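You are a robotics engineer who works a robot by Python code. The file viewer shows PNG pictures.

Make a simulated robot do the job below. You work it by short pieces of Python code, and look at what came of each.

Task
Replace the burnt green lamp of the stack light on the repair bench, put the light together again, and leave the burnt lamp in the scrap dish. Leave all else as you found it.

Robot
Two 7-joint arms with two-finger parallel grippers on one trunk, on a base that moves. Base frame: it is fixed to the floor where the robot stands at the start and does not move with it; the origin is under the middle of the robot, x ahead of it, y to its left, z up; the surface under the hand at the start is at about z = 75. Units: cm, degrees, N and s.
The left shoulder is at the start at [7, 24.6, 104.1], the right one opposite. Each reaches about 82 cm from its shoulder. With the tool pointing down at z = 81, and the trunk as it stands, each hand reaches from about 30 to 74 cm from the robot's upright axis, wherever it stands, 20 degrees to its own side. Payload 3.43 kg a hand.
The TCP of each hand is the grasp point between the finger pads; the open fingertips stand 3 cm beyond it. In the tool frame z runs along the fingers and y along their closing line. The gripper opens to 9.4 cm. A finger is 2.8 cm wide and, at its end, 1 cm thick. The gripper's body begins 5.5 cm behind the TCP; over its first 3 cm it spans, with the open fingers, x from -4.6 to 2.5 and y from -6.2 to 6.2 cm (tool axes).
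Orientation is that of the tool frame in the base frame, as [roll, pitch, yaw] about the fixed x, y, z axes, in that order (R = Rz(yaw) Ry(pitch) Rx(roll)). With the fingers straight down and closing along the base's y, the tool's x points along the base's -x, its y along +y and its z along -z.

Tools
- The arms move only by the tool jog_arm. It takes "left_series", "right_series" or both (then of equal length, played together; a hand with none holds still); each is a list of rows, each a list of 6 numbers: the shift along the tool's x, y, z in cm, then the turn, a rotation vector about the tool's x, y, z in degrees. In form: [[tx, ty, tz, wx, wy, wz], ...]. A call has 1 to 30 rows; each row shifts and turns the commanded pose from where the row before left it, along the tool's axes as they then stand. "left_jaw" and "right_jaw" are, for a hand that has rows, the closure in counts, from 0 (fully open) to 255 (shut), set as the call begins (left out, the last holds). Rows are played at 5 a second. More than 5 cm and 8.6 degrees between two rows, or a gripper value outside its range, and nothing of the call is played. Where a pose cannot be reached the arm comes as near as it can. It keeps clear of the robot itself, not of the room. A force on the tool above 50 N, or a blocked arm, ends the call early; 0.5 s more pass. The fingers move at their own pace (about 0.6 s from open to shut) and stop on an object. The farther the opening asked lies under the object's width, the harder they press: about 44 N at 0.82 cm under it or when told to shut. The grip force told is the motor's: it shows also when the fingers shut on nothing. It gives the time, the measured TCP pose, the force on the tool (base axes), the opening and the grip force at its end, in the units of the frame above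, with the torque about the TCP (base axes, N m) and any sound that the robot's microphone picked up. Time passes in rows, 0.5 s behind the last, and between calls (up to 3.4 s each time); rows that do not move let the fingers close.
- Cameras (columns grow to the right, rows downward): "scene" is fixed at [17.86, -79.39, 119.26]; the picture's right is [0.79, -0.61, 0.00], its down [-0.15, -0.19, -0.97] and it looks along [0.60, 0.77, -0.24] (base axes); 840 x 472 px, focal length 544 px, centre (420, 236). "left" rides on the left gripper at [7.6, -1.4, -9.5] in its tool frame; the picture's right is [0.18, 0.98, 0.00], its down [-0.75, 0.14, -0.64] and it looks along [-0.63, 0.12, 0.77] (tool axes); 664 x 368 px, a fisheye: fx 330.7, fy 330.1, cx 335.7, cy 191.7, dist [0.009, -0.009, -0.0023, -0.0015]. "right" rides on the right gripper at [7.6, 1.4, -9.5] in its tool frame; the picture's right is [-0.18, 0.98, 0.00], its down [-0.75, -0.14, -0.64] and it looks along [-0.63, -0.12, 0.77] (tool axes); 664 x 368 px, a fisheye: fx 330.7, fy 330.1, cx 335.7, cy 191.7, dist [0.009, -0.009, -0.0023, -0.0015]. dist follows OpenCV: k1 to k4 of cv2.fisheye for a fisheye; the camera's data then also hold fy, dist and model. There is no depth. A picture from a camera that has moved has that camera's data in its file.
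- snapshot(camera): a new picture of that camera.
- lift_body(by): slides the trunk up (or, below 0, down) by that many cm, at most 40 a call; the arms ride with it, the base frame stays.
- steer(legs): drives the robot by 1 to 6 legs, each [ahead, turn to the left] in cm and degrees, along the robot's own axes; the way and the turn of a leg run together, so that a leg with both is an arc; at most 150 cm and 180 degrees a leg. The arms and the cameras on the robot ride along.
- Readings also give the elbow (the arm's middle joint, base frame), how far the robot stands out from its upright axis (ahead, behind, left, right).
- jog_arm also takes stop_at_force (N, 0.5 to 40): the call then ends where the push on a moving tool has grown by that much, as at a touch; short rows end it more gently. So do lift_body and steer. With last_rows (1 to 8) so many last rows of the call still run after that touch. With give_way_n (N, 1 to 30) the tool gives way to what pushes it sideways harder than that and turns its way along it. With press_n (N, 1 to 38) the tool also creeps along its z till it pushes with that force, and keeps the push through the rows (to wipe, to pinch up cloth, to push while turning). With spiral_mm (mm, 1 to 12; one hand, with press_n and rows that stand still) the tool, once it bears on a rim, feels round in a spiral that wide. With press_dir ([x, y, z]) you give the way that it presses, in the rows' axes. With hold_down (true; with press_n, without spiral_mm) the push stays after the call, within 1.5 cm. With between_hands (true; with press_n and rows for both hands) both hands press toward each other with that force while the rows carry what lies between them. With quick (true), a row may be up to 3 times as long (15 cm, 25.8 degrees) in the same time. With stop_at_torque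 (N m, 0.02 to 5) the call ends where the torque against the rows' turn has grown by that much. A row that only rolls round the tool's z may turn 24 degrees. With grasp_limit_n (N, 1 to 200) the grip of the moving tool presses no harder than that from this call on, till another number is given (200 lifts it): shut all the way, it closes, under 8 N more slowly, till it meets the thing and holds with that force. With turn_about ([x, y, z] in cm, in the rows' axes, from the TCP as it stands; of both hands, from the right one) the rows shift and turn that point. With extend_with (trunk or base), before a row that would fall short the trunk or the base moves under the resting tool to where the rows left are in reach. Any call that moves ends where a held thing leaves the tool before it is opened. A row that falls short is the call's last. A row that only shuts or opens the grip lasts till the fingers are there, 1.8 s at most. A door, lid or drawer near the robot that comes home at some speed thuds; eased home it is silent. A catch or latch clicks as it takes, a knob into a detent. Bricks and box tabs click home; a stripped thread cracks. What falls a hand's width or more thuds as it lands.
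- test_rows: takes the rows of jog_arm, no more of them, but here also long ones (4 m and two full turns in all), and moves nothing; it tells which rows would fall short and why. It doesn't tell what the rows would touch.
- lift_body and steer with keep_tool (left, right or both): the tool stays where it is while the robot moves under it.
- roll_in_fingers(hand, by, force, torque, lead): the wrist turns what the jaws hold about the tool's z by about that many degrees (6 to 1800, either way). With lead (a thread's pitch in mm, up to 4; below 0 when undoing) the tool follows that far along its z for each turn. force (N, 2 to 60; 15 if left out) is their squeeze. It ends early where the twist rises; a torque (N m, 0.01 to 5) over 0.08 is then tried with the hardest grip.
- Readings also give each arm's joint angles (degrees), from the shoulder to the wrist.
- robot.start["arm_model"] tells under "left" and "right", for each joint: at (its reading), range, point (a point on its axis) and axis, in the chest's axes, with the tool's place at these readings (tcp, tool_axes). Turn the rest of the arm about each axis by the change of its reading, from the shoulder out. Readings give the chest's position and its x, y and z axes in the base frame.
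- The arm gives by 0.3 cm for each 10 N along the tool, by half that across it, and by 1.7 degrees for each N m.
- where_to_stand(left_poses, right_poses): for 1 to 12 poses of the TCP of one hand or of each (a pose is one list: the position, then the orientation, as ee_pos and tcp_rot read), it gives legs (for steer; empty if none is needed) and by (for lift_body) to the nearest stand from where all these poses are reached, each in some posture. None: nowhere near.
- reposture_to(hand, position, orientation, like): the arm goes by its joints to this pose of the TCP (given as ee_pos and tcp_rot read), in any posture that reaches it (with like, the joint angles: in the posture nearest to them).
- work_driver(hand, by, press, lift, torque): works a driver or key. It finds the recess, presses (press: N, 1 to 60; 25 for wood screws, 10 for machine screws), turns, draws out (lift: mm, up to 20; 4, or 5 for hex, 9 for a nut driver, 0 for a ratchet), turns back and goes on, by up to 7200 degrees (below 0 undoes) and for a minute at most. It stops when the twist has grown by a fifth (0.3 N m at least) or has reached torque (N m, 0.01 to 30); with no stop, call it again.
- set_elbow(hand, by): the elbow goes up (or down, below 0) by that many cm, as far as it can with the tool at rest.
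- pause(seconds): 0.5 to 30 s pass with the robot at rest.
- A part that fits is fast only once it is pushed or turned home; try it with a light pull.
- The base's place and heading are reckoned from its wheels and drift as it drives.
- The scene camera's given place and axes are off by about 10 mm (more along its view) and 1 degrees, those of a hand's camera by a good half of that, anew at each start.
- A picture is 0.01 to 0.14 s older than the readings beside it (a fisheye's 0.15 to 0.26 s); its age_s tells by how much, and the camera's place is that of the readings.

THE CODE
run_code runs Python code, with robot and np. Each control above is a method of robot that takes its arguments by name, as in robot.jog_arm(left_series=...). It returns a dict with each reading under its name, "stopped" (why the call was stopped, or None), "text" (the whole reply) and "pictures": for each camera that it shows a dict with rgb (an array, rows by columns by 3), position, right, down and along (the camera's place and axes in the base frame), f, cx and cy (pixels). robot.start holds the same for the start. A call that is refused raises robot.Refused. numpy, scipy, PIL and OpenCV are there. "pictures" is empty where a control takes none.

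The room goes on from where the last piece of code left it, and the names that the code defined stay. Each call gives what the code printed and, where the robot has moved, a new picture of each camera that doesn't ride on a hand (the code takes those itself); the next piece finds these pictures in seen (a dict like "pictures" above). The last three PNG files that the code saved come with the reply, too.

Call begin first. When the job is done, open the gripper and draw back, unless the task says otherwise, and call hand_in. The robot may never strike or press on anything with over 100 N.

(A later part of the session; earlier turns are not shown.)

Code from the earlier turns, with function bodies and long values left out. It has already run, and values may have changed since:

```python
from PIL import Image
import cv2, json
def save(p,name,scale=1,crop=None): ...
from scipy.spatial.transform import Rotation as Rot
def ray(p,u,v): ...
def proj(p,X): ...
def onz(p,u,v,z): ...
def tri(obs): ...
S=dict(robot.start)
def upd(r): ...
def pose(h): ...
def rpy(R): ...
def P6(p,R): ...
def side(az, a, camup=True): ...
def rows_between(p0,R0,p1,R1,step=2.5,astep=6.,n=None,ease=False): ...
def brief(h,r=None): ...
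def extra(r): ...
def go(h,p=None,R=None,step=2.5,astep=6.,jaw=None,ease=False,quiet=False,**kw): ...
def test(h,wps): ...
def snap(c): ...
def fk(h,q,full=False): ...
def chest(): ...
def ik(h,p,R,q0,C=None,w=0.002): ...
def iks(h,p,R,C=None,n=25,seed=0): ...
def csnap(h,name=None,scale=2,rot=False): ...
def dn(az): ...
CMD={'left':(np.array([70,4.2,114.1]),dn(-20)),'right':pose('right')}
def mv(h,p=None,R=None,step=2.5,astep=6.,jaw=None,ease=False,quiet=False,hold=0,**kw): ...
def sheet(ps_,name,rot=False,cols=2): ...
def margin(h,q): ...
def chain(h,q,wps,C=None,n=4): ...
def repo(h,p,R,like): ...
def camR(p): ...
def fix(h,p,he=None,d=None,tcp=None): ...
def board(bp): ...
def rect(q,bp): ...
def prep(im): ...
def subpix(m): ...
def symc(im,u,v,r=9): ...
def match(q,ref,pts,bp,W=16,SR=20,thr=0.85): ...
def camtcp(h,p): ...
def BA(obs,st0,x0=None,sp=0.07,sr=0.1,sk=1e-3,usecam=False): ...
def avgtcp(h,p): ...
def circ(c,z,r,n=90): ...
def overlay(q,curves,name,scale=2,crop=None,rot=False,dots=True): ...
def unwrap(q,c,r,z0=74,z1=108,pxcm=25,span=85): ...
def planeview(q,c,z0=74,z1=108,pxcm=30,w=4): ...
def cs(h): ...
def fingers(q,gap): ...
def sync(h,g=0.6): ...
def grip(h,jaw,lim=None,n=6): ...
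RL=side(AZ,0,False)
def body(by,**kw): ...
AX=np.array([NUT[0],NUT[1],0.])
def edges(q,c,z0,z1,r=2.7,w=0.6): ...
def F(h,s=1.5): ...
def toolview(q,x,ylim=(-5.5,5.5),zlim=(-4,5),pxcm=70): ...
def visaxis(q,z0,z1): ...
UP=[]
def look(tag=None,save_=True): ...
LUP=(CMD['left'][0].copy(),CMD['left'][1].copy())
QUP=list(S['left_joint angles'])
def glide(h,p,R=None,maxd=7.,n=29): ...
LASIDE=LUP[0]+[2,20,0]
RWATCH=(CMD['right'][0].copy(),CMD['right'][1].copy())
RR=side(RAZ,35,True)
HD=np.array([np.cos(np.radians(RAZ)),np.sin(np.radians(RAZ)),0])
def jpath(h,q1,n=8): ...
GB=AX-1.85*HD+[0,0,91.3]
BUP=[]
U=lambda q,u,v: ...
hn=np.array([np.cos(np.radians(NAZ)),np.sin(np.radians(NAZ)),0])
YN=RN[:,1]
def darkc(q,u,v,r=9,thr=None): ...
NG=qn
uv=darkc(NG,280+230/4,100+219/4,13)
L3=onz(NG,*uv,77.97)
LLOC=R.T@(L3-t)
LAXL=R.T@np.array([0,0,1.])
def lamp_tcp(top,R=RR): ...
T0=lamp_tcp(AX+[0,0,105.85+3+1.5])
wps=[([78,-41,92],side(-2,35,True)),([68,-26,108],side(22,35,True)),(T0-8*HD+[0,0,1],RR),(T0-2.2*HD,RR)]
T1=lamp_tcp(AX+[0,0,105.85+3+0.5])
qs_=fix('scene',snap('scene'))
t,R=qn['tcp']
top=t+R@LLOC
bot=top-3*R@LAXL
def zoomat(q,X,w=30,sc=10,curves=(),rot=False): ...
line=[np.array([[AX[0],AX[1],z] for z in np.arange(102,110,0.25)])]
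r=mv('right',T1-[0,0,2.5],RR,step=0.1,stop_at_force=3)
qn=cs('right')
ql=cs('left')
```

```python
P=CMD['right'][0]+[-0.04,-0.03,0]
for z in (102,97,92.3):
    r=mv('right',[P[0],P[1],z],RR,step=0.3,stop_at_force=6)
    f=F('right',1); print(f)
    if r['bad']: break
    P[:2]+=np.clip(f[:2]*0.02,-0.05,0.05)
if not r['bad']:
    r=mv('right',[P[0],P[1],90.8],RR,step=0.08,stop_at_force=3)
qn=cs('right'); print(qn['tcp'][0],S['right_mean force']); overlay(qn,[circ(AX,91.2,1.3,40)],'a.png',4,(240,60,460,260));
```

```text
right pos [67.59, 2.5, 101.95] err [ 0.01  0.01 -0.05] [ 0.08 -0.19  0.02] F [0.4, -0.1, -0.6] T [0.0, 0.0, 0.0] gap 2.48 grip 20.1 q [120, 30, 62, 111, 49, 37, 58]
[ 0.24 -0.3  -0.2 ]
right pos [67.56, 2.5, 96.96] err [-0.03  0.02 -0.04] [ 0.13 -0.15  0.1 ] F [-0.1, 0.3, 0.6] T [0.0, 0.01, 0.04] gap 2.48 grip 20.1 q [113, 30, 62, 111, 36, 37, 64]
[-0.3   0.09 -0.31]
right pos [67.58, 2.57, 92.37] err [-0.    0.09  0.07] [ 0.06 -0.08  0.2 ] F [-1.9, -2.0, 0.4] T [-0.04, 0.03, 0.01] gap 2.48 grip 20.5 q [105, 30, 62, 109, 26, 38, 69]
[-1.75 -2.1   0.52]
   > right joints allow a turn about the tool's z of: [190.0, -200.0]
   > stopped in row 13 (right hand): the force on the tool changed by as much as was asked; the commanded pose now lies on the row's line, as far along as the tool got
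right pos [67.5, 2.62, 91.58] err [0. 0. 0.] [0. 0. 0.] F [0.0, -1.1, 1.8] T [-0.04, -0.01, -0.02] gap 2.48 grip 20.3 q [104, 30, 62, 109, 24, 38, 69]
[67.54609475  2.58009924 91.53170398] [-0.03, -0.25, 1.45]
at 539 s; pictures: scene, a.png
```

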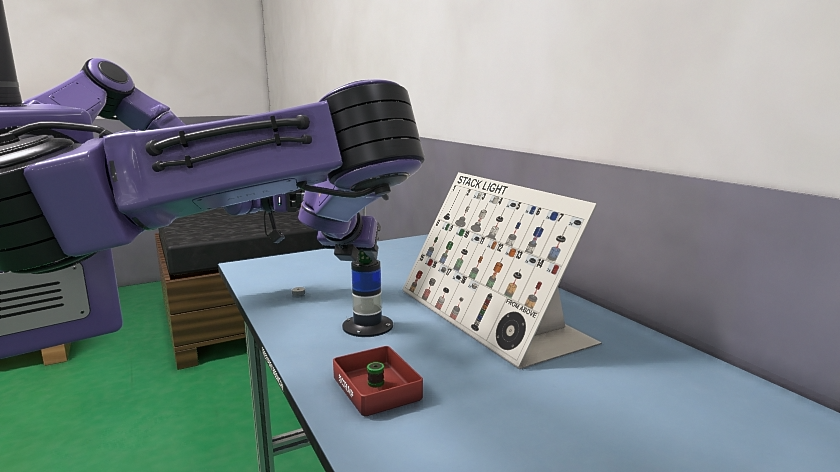

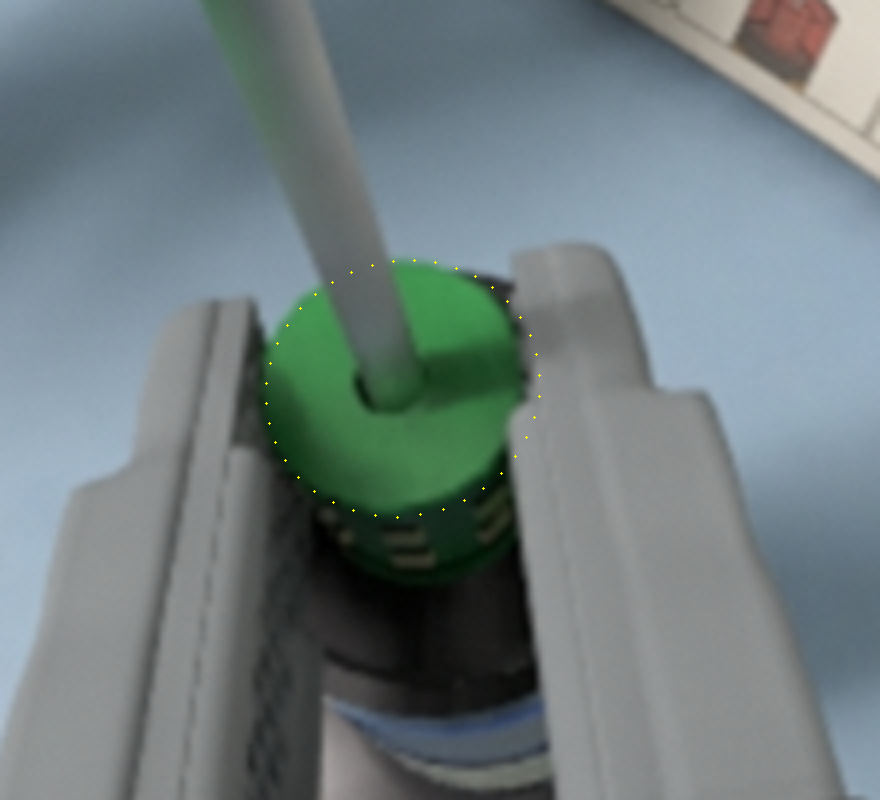

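```python
grip('right',130,None,6)
mv('right',CMD['right'][0]-5*HD+[0,0,1.0],RR,step=0.6)
qn=cs('right'); overlay(qn,[circ(AX,87.9,2.75),circ(AX,91.25,1.28,40),circ(AX,88.25,1.28,40)],'a.png',5,(260,10,420,170))
mv('right',GB-12*HD+[0,0,6],RR,step=1.5,jaw=0,quiet=True)
chain('right',np.array(S['right_joint angles']),[([63,-9,102],side(50,10,True)),RWATCH])
test('right',[([63,-9,102],side(50,10,True)),RWATCH]);
```

```text
> right joints allow a turn about the tool's z of: [190.0, -200.0]
right pos [67.53, 2.64, 91.55] rot [179.9, -55.1, 40.1] F [-0.2, 0.1, 0.6] T [-0.05, -0.01, -0.03] gap 4.6 grip 0.0 | stopped: None
right pos [63.69, -0.67, 92.69] err [ 0.02 -0.08  0.11] [ 0.02 -0.11  0.02] F [-0.4, 0.0, -0.8] T [0.0, -0.01, -0.03] gap 4.6 grip 0.1 q [107, 38, 61, 120, 21, 42, 69]
[ 63.  -9. 102.] err 0.00 [ 92  69  78 129   2  12  78] mg 15 elbow [ 32. -51. 110.] wrist [ 51. -23. 105.]
[ 64.43562371  -8.37919045 105.03580164] err 0.00 [ 39  56 131 114   8 -23  71] mg 16 elbow [ 32. -47.  98.] wrist [ 57. -25. 100.]
every row is in reach
at 545 s; pictures: scene, a.png
```

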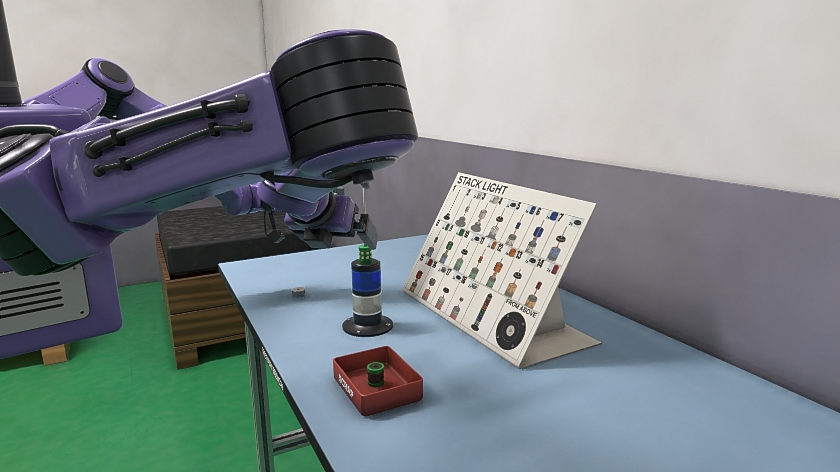

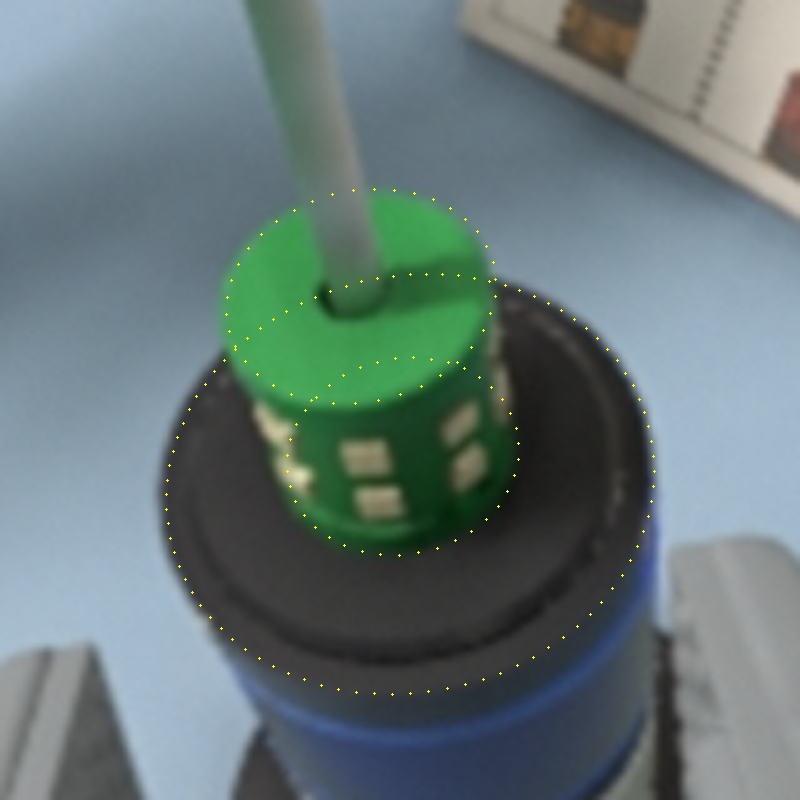

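```python
mv('right',[63,-9,102],side(50,10,True),step=1.2,astep=2.5)
mv('right',*RWATCH,step=1.2,astep=2.5); sync('right',0.7); mv('right',*RWATCH,hold=1); print(S['right_elbow'])
body(11.5,stop_at_force=10)
ql,qr=look(); overlay(qr,[],'b.png',2); print(CMD['left'][0],LASIDE)
```

```text
right pos [63.23, -9.16, 101.94] err [ 0.23 -0.16 -0.06] [ 0.02  0.33 -0.12] F [0.2, -0.1, 0.2] T [0.01, -0.01, 0.0] gap 9.36 grip 0.1 q [94, 69, 76, 129, 2, 12, 80]
right pos [64.55, -8.52, 105.01] err [ 0.11 -0.14 -0.03] [ 0.32  0.14 -0.2 ] F [0.3, -0.3, -0.6] T [-0.01, -0.01, -0.02] gap 9.36 grip 0.0 q [34, 53, 138, 114, -5, -24, 82]
sync right [ 0.1  -0.14  0.05] [ 0.22  0.15 -0.17]
right pos [64.47, -8.41, 104.94] err [ 0.03 -0.03 -0.1 ] [ 0.23  0.19 -0.2 ] F [0.5, -0.4, 0.8] T [0.01, -0.02, 0.0] gap 9.36 grip 0.0 q [35, 54, 136, 114, 0, -23, 79]
[31.26, -47.01, 96.6]
None F [ 0.02 -0.12 -2.34] tcp [ 71.61  22.97 109.14] rot [-0.26  0.17  0.03] chest [12.04, -0.05, 121.88] gap 5.96
[ 71.7900914   22.92553018 109.3       ] [ 71.7900914   22.92553018 109.3       ]
at 563 s; pictures: scene, a.png, b.png
```

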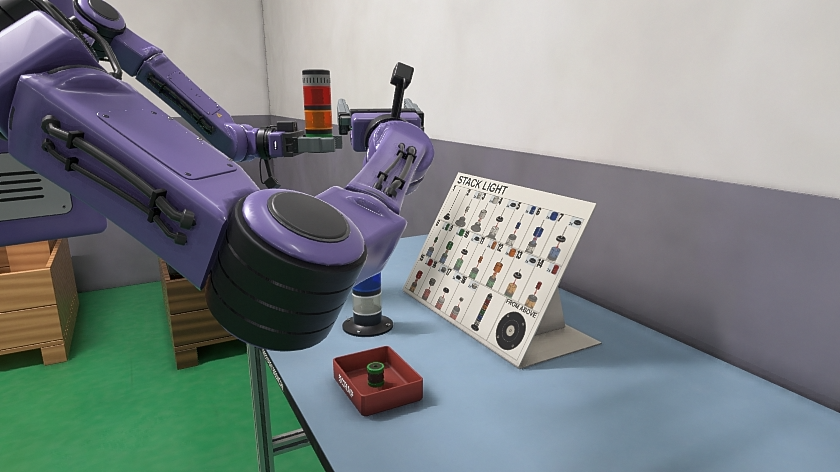

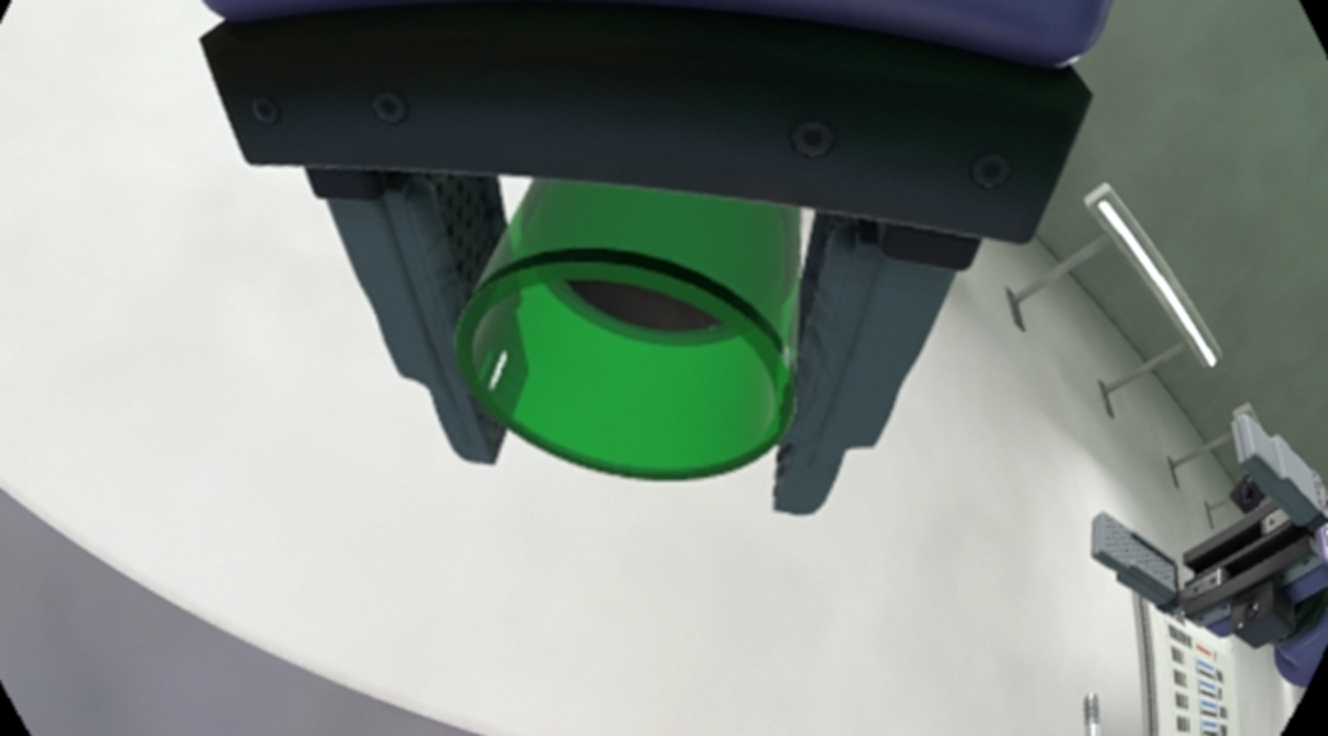

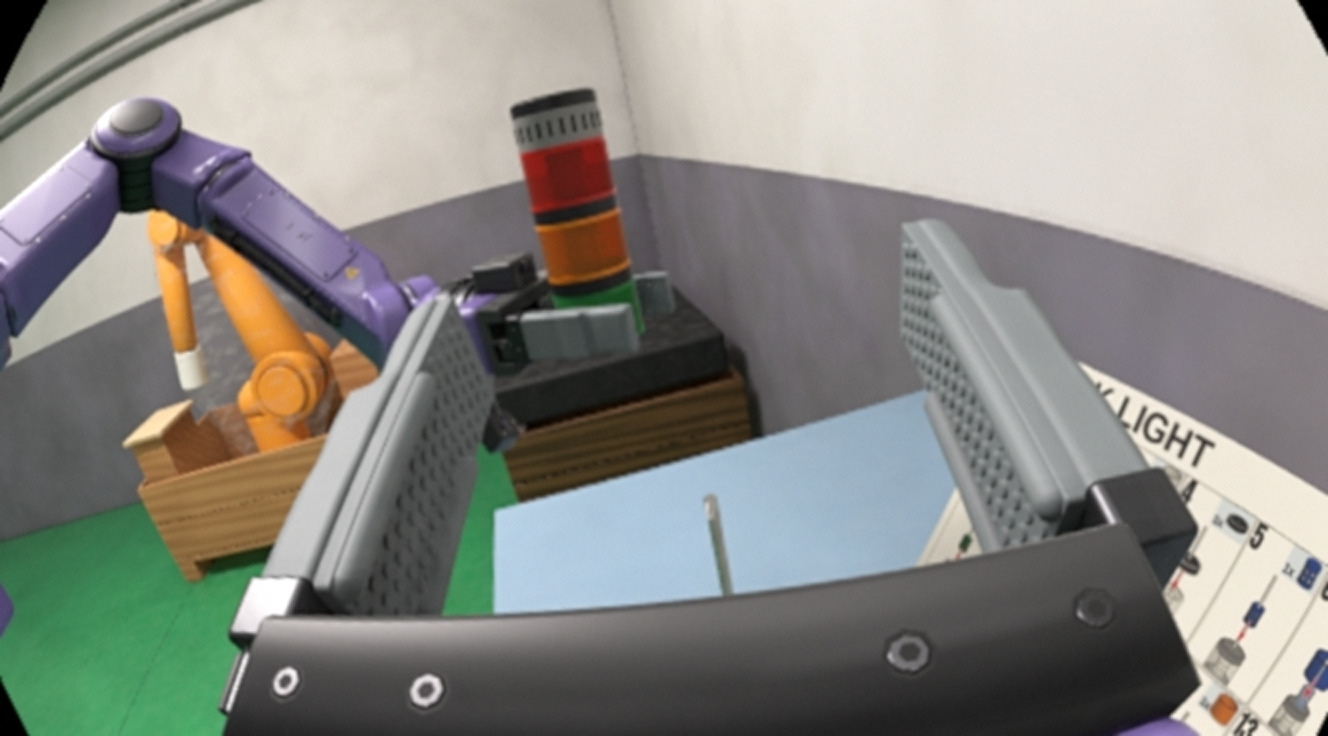

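```python
ok=glide('left',LUP[0])
ql,qr=look(save_=False); print(S['left_joint angles'],QUP)
def pair(a,b,crop,sc,rot=False): return np.hstack([overlay(a,[],None,sc,crop,rot),overlay(b,[],None,sc,crop,rot)])
Image.fromarray(pair(UP[8][0],ql,(240,0,460,280),3,True)).save('a.png')
Image.fromarray(pair(UP[8][1],qr,(230,0,420,310),4)).save('b.png')
```

```text
[ 70.83  16.27 109.29] [0.3, 0.4, -3.2] [127.  44.  22. 112. -85.  53. -17.] 121.88
[ 70.35   9.69 109.32] [-0.1, -0.1, -2.1] [122.  37.  29. 114. -71.  55. -29.] 121.95
[ 69.61   2.92 109.23] [-0.3, 0.8, -1.6] [119.  27.  34. 113. -60.  60. -38.] 121.95
None F [ 0.05  0.06 -2.11] tcp [ 69.58   2.85 109.14] rot [-0.26  0.19 -0.  ] chest [11.97, -0.04, 121.95] gap 5.96
[119.3, 26.9, 34.1, 112.8, -59.5, 59.6, -37.5] [119.9, 26.8, 34.1, 112.5, -59.1, 58.8, -36.7]
at 583 s; pictures: scene, a.png, b.png
```

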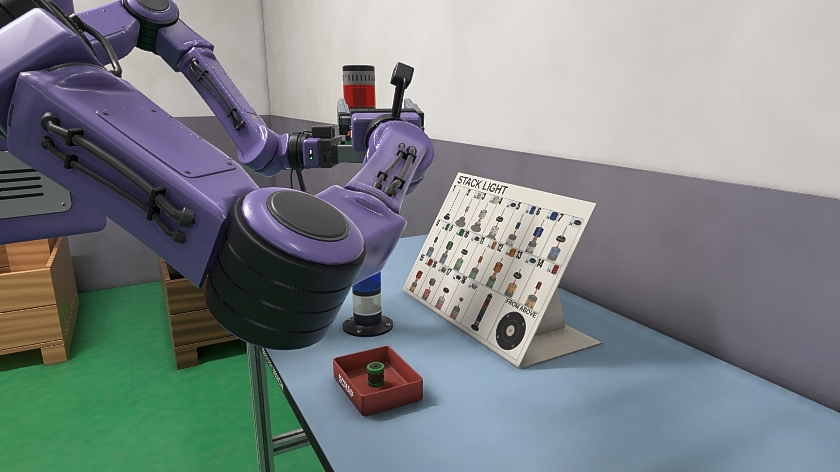

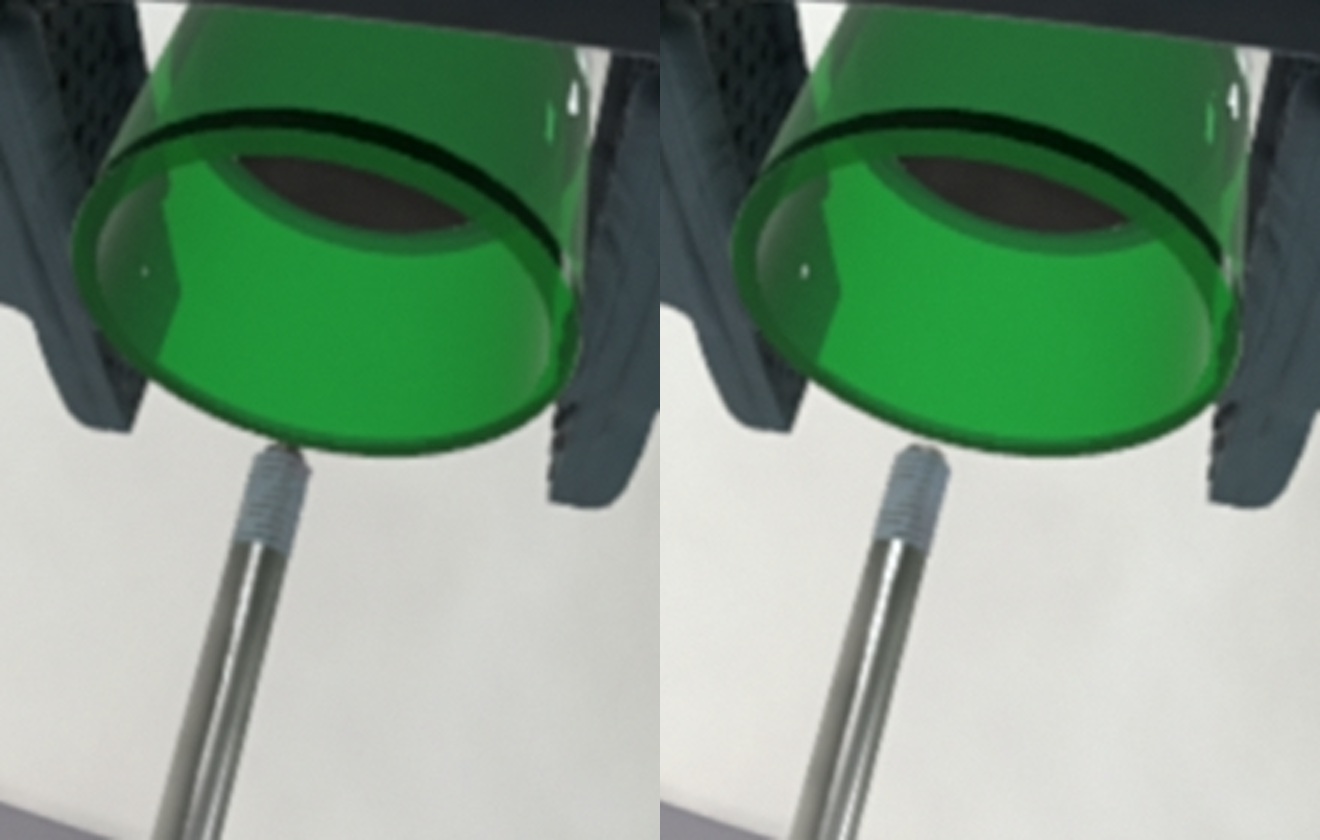

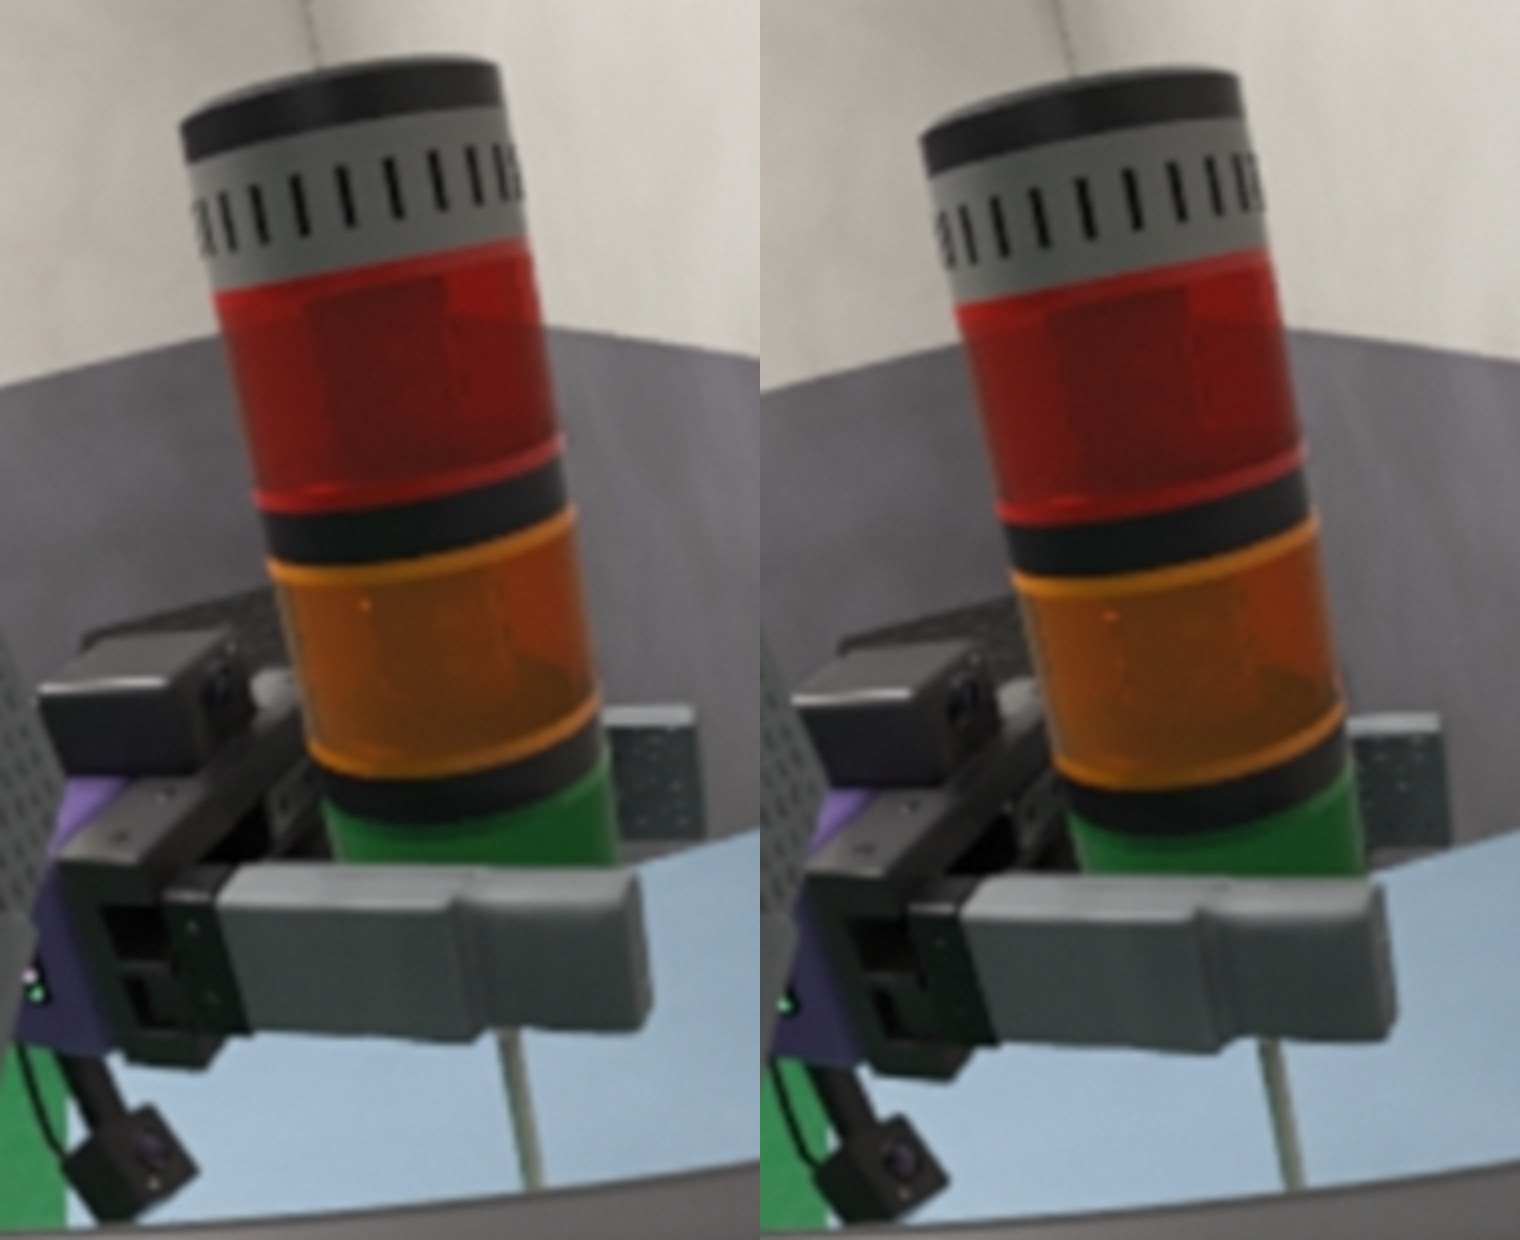

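```python
def profile(q,c,z0,z1,w=1.2,pxcm=100):
    return planeview(q,c,z0,z1,pxcm=pxcm,w=w).astype(float).mean(0),np.arange(-w,w,1/pxcm)
def outer(pr,xs,m=15,frac=0.5,look=14):
    o=[]
    for s_ in (1,-1):
        P=pr[::s_];X=xs[::s_]; bg=P[:m].mean(0); d=np.linalg.norm(P-bg,axis=1)
        i=np.argmax(d>max(18,0.25*d.max())); pk=d[i:i+look].max(); j=np.argmax(d>frac*pk)
        o.append(np.interp(frac*pk,d[j-1:j+1],X[j-1:j+1]))
    return (o[0]+o[1])/2,o[1]-o[0]
TREF=UP[4][0]['tcp']; TREF=(np.array([69.8,2.9,0]),TREF[1])
def offL(q):
    z=q['tcp'][0][2]; qq=fix('left',q,tcp=(TREF[0]+[0,0,z],TREF[1]))
    z1=min(104.3,z-3.9); pr,xs=profile(qq,AX,max(z1-2.,z-7.0),z1)
    dv=AX[:2]-qq['position'][:2]; dv/=np.linalg.norm(dv)
    return outer(pr,xs),np.array([dv[1],-dv[0]])
def offR(q,zl):
    pr,xs=profile(q,AX,zl-8.2,min(zl-5.6,104.5)); rod=outer(pr,xs,look=25)
    pr,xs=profile(q,AX,zl+12.4,zl+14.0,w=3.6); top=outer(pr,xs,look=25)
    pr,xs=profile(q,AX,zl+4.6,zl+5.8,w=3.4); mid=outer(pr,xs,look=25)
    dv=AX[:2]-q['position'][:2]; dv/=np.linalg.norm(dv)
    return rod,mid,top,np.array([dv[1],-dv[0]])
for a,b in UP[3:]+[(ql,qr)]:
    (o,w),eL=offL(a); rod,mid,top,eR=offR(b,a['tcp'][0][2])
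    print(a['tcp'][0].round(2),'L %.3f w %.3f'%(o,w),'R rod %.3f w %.2f mid %.3f w %.2f top %.3f w %.2f'%(*rod,*mid,*top),' rod-mid %.3f rod-top %.3f'%(rod[0]-mid[0],rod[0]-top[0]))
print(eL,eR)
Image.fromarray(np.hstack([planeview(UP[8][1],AX,99,126,35),planeview(qr,AX,99,126,35)])).save('a.png')
```

```text
[ 69.89   2.87 100.17] L 0.080 w 0.542 R rod -0.038 w 0.62 mid -0.023 w 5.56 top 0.011 w 5.58  rod-mid -0.016 rod-top -0.049
[ 69.83   2.8  103.29] L 0.043 w 0.543 R rod -0.014 w 0.49 mid 0.028 w 5.53 top 0.072 w 5.55  rod-mid -0.042 rod-top -0.086
[ 69.76   2.93 104.44] L 0.010 w 0.536 R rod -0.041 w 0.49 mid -0.053 w 5.55 top -0.012 w 5.56  rod-mid 0.011 rod-top -0.029
[ 69.71   2.94 106.23] L 0.065 w 0.535 R rod -0.125 w 0.50 mid -0.140 w 5.55 top -0.095 w 5.58  rod-mid 0.015 rod-top -0.030
[ 69.84   2.87 107.71] L 0.044 w 0.539 R rod -0.004 w 0.49 mid 0.020 w 5.55 top 0.064 w 5.56  rod-mid -0.024 rod-top -0.069
[ 69.86   2.95 109.23] L 0.063 w 0.539 R rod -0.025 w 0.50 mid 0.024 w 5.55 top 0.064 w 5.58  rod-mid -0.049 rod-top -0.088
[ 69.58   2.85 109.14] L -0.123 w 0.525 R rod -0.059 w 0.50 mid -0.287 w 5.60 top -0.231 w 5.60  rod-mid 0.228 rod-top 0.172
[-0.51358821 -0.8580368 ] [ 0.93936568 -0.34291707]
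at 583 s; pictures: a.png
```

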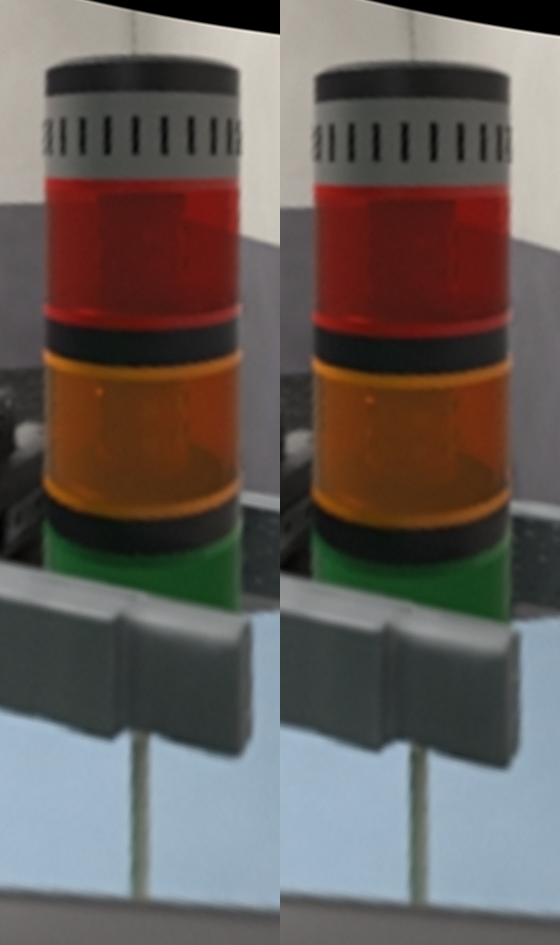

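```python
def rodoff(show=True):
    ql=cs('left'); qr=cs('right')
    (o,w),eL=offL(ql); rod,mid,top,eR=offR(qr,ql['tcp'][0][2])
    dL=o-0.05; dR=0.5*((rod[0]-mid[0]+0.015)+(rod[0]-top[0]+0.055))
    d=np.linalg.solve(np.array([eL,eR]),[dL,dR])
    if show: print('tcp',ql['tcp'][0].round(2),'dL %.3f w %.3f dR %.3f (top-mid %.3f)'%(dL,w,dR,top[0]-mid[0]),'d',d.round(3),'F',S['left_mean force'],'rot',np.degrees(Rot.from_matrix(ql['tcp'][1]@RL.T).as_rotvec()).round(2))
    return d,ql,qr
def nudge(d):
    p0,R0=CMD['left']; p=p0+np.r_[d,0]
    r=upd(robot.jog_arm(left_series=rows_between(p0,R0,p,R0,n=5)+[[0.]*6]*3)); CMD['left']=(p,R0)
    if r['stopped']: extra(r)
def servo(tol=0.035,n=7):
    for i in range(n):
        d,ql,qr=rodoff()
        if np.linalg.norm(d)<tol or np.linalg.norm(d)>0.6: break
        nudge(0.75*d)
    return d,ql,qr
d,ql,qr=servo()
body(-3.5,stop_at_force=4)
d,ql,qr=servo()
Image.fromarray(pair(UP[6][0],ql,(240,0,460,280),3,True)).save('a.png')
```

```text
tcp [ 69.57   2.85 109.14] dL -0.176 w 0.525 dR 0.235 (top-mid 0.056) d [0.267 0.045] F [0.03, 0.04, -2.34] rot [-0.18  0.13 -0.05]
tcp [ 69.83   2.94 109.2 ] dL -0.029 w 0.532 dR 0.039 (top-mid 0.059) d [0.044 0.008] F [-0.37, -0.37, -2.11] rot [-0.24  0.12 -0.08]
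tcp [ 69.89   3.12 109.23] dL 0.097 w 0.535 dR -0.007 (top-mid 0.052) d [-0.04 -0.09] F [-0.05, 0.17, -2.12] rot [-0.31  0.17  0.03]
tcp [ 69.75   2.82 109.28] dL -0.053 w 0.530 dR 0.065 (top-mid 0.059) d [0.076 0.017] F [-0.06, -0.11, -1.97] rot [-0.21  0.16  0.02]
tcp [ 69.87   2.94 109.19] dL 0.049 w 0.540 dR -0.063 (top-mid 0.050) d [-0.072 -0.014] F [0.14, 0.22, -1.63] rot [-0.27  0.12 -0.08]
tcp [ 69.79   2.85 109.25] dL -0.015 w 0.534 dR 0.024 (top-mid 0.056) d [0.026 0.001] F [0.28, 0.33, -2.36] rot [-0.25  0.16 -0.05]
tcp [ 69.65   3.04 105.79] dL -0.026 w 0.534 dR 0.081 (top-mid 0.050) d [ 0.08  -0.018] F [0.02, -0.08, -1.93] rot [-0.22  0.18  0.03]
tcp [ 69.8    2.75 105.87] dL -0.079 w 0.542 dR -0.053 (top-mid 0.043) d [-0.019  0.103] F [-0.03, -0.32, -2.23] rot [-0.3   0.19  0.02]
tcp [ 69.88   2.93 105.86] dL 0.065 w 0.540 dR -0.020 (top-mid 0.046) d [-0.04  -0.052] F [-0.12, -0.17, -2.11] rot [-0.23  0.12 -0.01]
tcp [ 69.83   2.91 105.85] dL 0.019 w 0.537 dR 0.021 (top-mid 0.046) d [ 0.012 -0.029] F [-0.24, -0.35, -2.0] rot [-0.23  0.12  0.04]
at 610 s; pictures: scene, a.png
```

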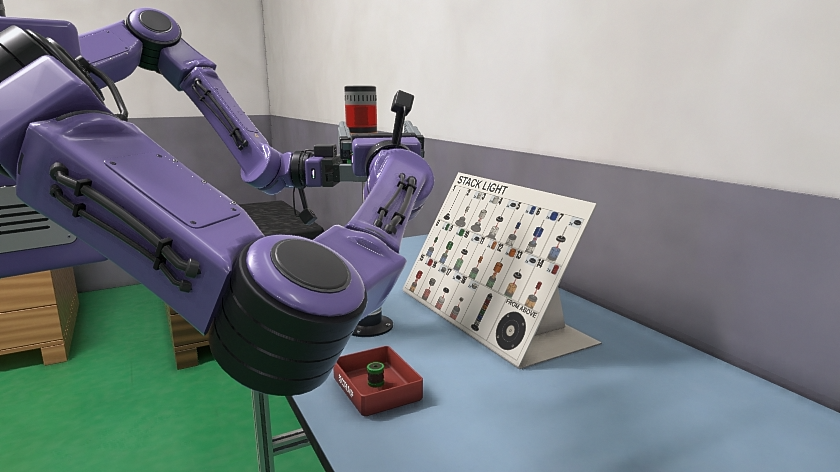

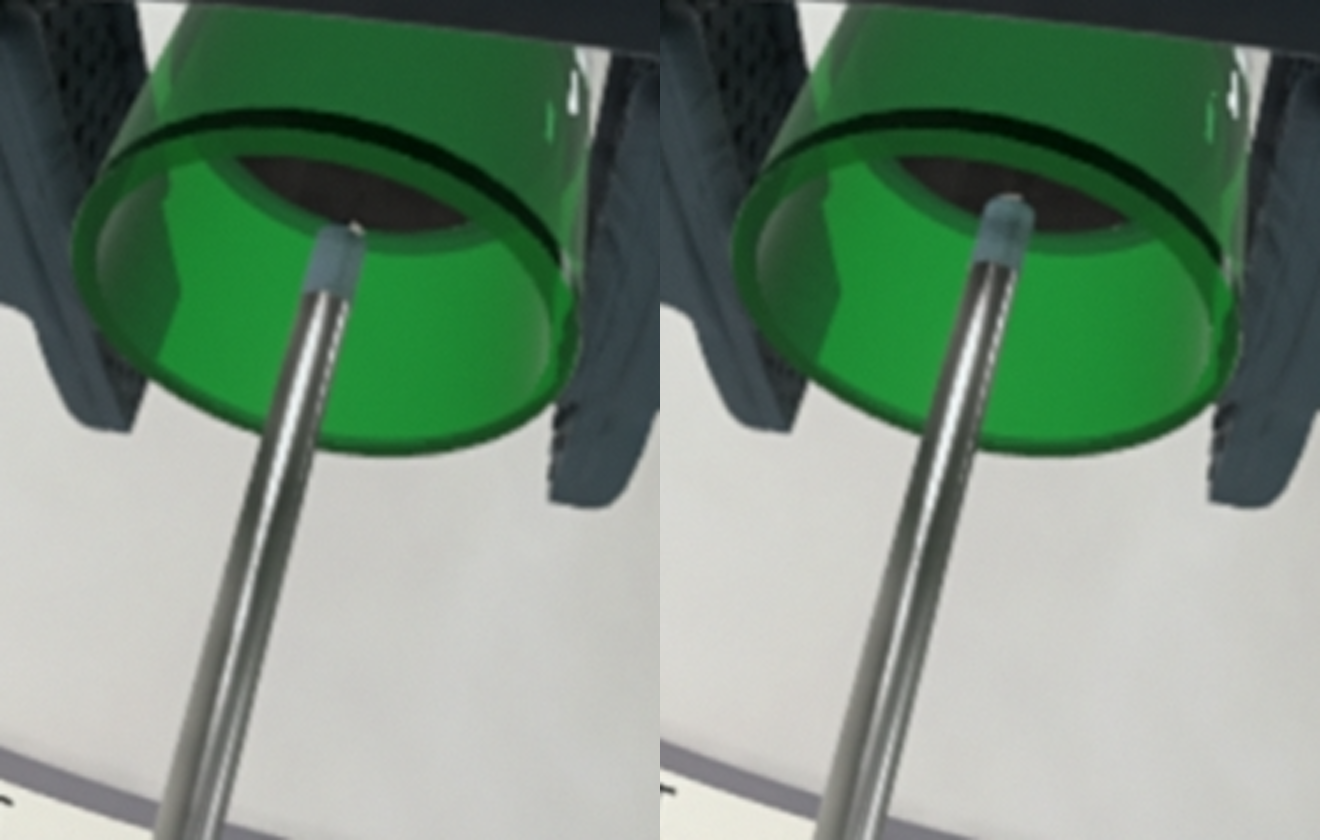

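```python
PATCH={'cap':(295,14,345,40),'buz':(285,42,355,66),'disc4':(300,118,365,145),'disc3':(312,182,375,208),'finger':(325,214,395,240)}
def track(ref,q):
    o={}
    for k,(x0,y0,x1,y1) in PATCH.items():
        T=ref['rgb'][y0:y1,x0:x1].astype(np.float32); I=cv2.copyMakeBorder(q['rgb'],12,12,12,12,cv2.BORDER_REPLICATE)[y0:y1+24,x0:x1+24].astype(np.float32)
        r=subpix(cv2.matchTemplate(I,T,cv2.TM_CCOEFF_NORMED))
        o[k]=np.array([r[0]-12,r[1]-12]) if r else np.array([99.,99.])
    f=o.pop('finger'); return {k:(v-f).round(1) for k,v in o.items()}
MREF=qr
def descend(zend,st=0.25,check=True):
    global ql,qr
    while ql['tcp'][0][2]>zend+0.05:
        r=body(-st,stop_at_force=5)
        d,ql,qr=rodoff(False); tr=track(MREF,qr); up=max(-v[1] for v in tr.values())
        print('z %.2f'%ql['tcp'][0][2],'d',d.round(2),'F',S['left_mean force'],'lift px',{k:v.tolist() for k,v in tr.items()})
        if r['stopped'] or up>1.3 or max(abs(v[0]) for k,v in tr.items() if k in('buz',))>3: print('STOP'); return False
    return True
body(-1.1,stop_at_force=4); d,ql,qr=servo(0.04)
ok=descend(103.5)
overlay(ql,[],'a.png',3,(240,0,460,280),True); Image.fromarray(pair(MREF,qr,(230,0,420,310),4)).save('b.png')
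```

```text
tcp [ 69.79   2.93 104.7 ] dL 0.058 w 0.538 dR -0.013 (top-mid 0.050) d [-0.032 -0.048] F [-0.24, -0.06, -2.15] rot [-0.26  0.16  0.03]
tcp [ 69.77   2.93 104.69] dL -0.024 w 0.540 dR -0.023 (top-mid 0.049) d [-0.011  0.035] F [-0.16, -0.13, -1.87] rot [-0.26  0.15  0.  ]
z 104.49 d [-0.04  0.03] F [0.09, -0.05, -2.1] lift px {'cap': [-0.699999988079071, -0.5], 'buz': [-0.10000000149011612, -0.699999988079071], 'disc4': [-0.30000001192092896, -0.30000001192092896], 'disc3': [0.0, -0.0]}
z 104.26 d [-0.03  0.05] F [0.35, 0.36, -2.03] lift px {'cap': [1.0, -0.4000000059604645], 'buz': [-0.10000000149011612, -0.800000011920929], 'disc4': [-0.8999999761581421, -0.10000000149011612], 'disc3': [-0.30000001192092896, 0.0]}
z 104.09 d [-0.04  0.02] F [0.25, 0.31, -1.88] lift px {'cap': [0.20000000298023224, -0.30000001192092896], 'buz': [-0.10000000149011612, -0.0], 'disc4': [0.699999988079071, -0.30000001192092896], 'disc3': [0.4000000059604645, -0.0]}
z 103.80 d [-0.01  0.04] F [0.04, -0.14, -1.95] lift px {'cap': [0.10000000149011612, -0.5], 'buz': [-0.10000000149011612, -0.10000000149011612], 'disc4': [0.699999988079071, -0.4000000059604645], 'disc3': [-0.699999988079071, 0.10000000149011612]}
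z 103.56 d [ 0.03 -0.02] F [-0.03, -0.07, -2.22] lift px {'cap': [0.0, 0.4000000059604645], 'buz': [0.10000000149011612, 0.800000011920929], 'disc4': [-0.699999988079071, 0.20000000298023224], 'disc3': [-0.4000000059604645, 0.10000000149011612]}
z 103.27 d [-0.01 -0.01] F [-0.1, 0.38, -2.02] lift px {'cap': [-0.800000011920929, 0.20000000298023224], 'buz': [-0.0, -0.10000000149011612], 'disc4': [-1.2000000476837158, 0.20000000298023224], 'disc3': [-0.6000000238418579, 0.0]}
at 626 s; pictures: scene, a.png, b.png
```

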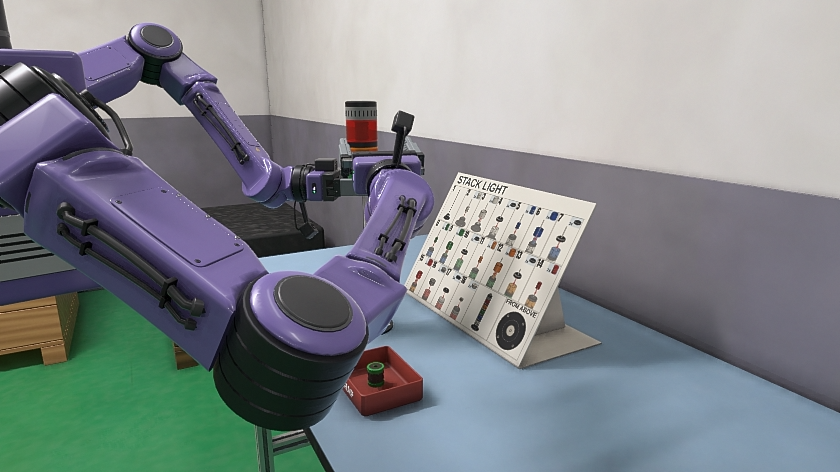

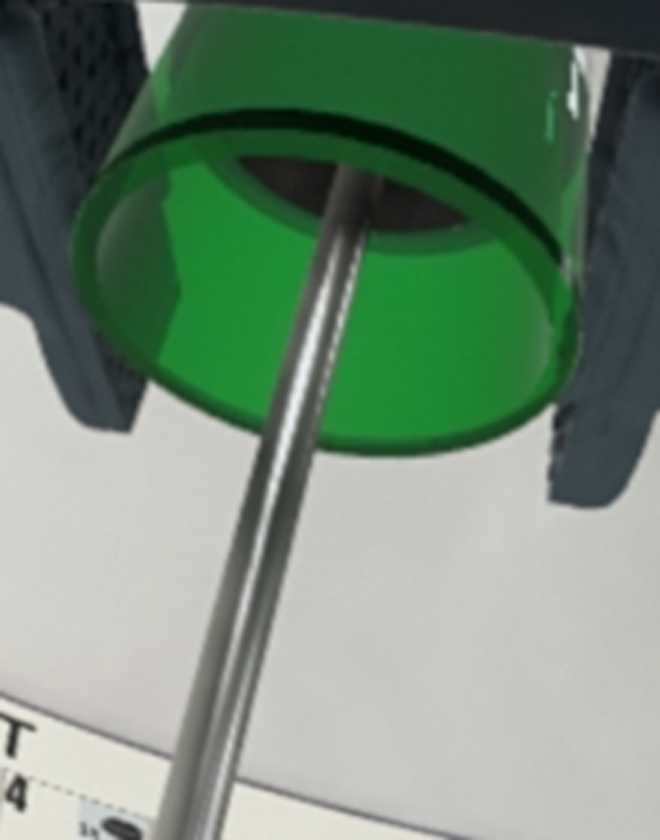

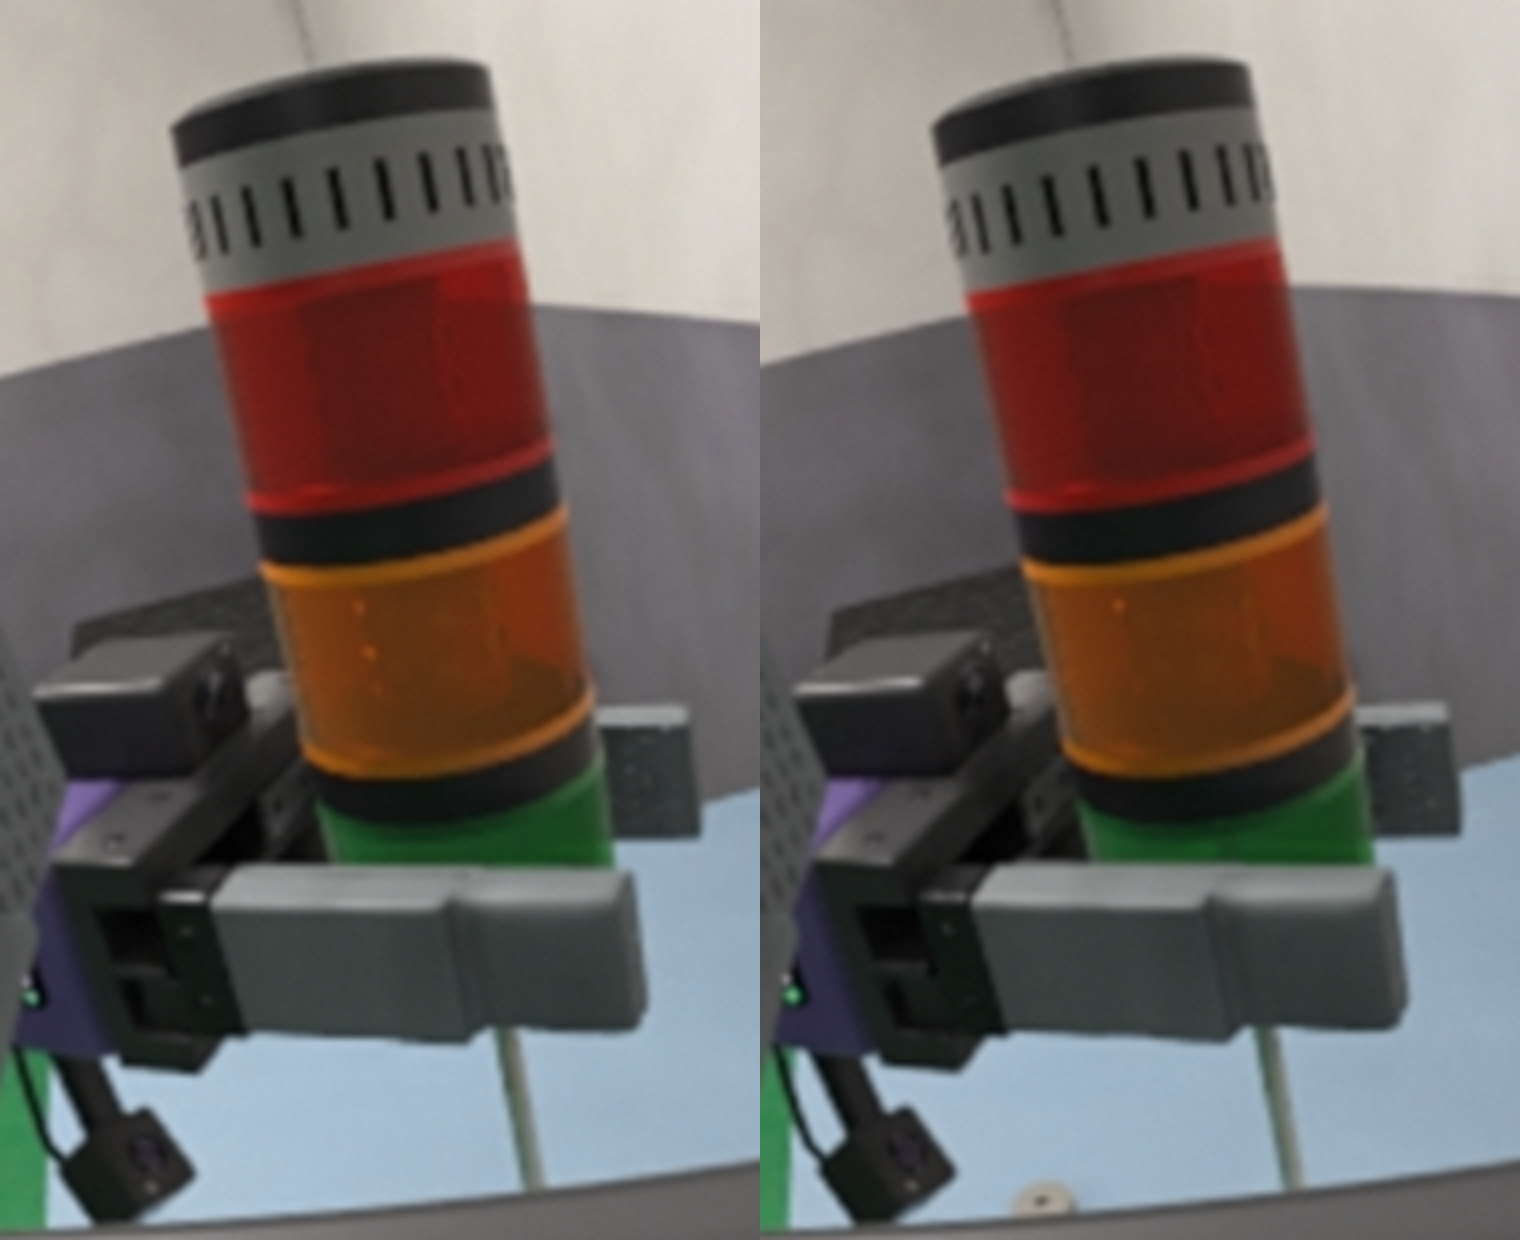

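```python
def descend(zend,st=0.3):
    global ql,qr
    while ql['tcp'][0][2]>zend+0.05:
        r=body(-st,stop_at_force=5)
        d,ql,qr=rodoff(False); tr=track(MREF,qr); up=max(-v[1] for v in tr.values())
        print('z %.2f'%ql['tcp'][0][2],'d',d.round(2),'F',S['left_mean force'],'up px',' '.join('%s %.1f'%(k,-v[1]) for k,v in tr.items()),'side %.1f'%tr['buz'][0])
        if r['stopped'] or up>1.8 or abs(tr['buz'][0])>3: print('STOP'); return False
    return True
ok=descend(96.8)
overlay(ql,[],'a.png',2,None,True); Image.fromarray(pair(MREF,qr,(230,0,420,310),4)).save('b.png')
```

```text
z 102.96 d [0.01 0.07] F [0.2, -0.08, -1.83] up px cap 0.8 buz 0.5 disc4 0.5 disc3 0.0 side -0.2
z 102.62 d [0.06 0.01] F [0.16, 0.14, -1.94] up px cap 0.8 buz 0.2 disc4 0.5 disc3 0.2 side -0.3
z 102.41 d [0.   0.01] F [0.08, -0.16, -2.49] up px cap -0.1 buz -0.2 disc4 -0.1 disc3 -0.1 side 0.0
z 102.05 d [0.04 0.05] F [0.1, -0.33, -2.27] up px cap -0.0 buz -0.4 disc4 -0.2 disc3 -0.1 side 0.1
z 101.74 d [-0.02  0.03] F [0.24, 0.1, -1.89] up px cap 0.4 buz 0.1 disc4 0.2 disc3 0.1 side 0.1
z 101.37 d [-0.02  0.01] F [0.03, 0.43, -1.81] up px cap 0.0 buz 0.1 disc4 -0.1 disc3 -0.0 side 0.0
z 101.08 d [0.01 0.02] F [0.05, -0.02, -1.87] up px cap 0.1 buz 0.0 disc4 0.2 disc3 0.0 side -0.0
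z 100.91 d [0.06 0.04] F [0.15, 0.45, -1.92] up px cap 0.5 buz 0.2 disc4 0.3 disc3 0.1 side -0.3
z 100.56 d [0.01 0.03] F [-0.43, -0.03, -2.31] up px cap 0.0 buz 0.1 disc4 0.0 disc3 -0.0 side 0.0
z 100.20 d [ 0.02 -0.01] F [0.14, 0.23, -1.87] up px cap -0.1 buz 0.2 disc4 -0.2 disc3 -0.1 side -0.0
z 99.95 d [0.05 0.02] F [0.1, 0.0, -2.45] up px cap 0.6 buz 0.1 disc4 0.3 disc3 0.1 side -0.2
z 99.67 d [ 0.04 -0.02] F [-0.19, -0.3, -1.93] up px cap -0.1 buz 0.4 disc4 -0.2 disc3 -0.1 side 0.0
z 99.31 d [0.13 0.01] F [-0.05, -0.07, -2.57] up px cap 0.9 buz 1.1 disc4 0.2 disc3 0.0 side -0.2
z 99.09 d [ 0.11 -0.03] F [0.32, 0.16, -1.94] up px cap 0.6 buz -0.0 disc4 -0.0 disc3 -0.1 side -0.1
Traceback (most recent call last):
  File "code68", line 6, in descend
    d,ql,qr=rodoff(False); tr=track(MREF,qr); up=max(-v[1] for v in tr.values())
            ~~~~~~^^^^^^^
  File "code66", line 4, in rodoff
    (o,w),eL=offL(ql); rod,mid,top,eR=offR(qr,ql['tcp'][0][2])
                                      ~~~~^^^^^^^^^^^^^^^^^^^^
  File "code65", line 18, in offR
    pr,xs=profile(q,AX,zl-8.2,min(zl-5.6,104.5)); rod=outer(pr,xs,look=25)
                                                      ~~~~~^^^^^^^^^^^^^^^
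  File "code65", line 9, in outer
    o.append(np.interp(frac*pk,d[j-1:j+1],X[j-1:j+1]))
             ~~~~~~~~~^^^^^^^^^^^^^^^^^^^^^^^^^^^^^^^
ValueError: array of sample points is empty
at 656 s; pictures: scene
```

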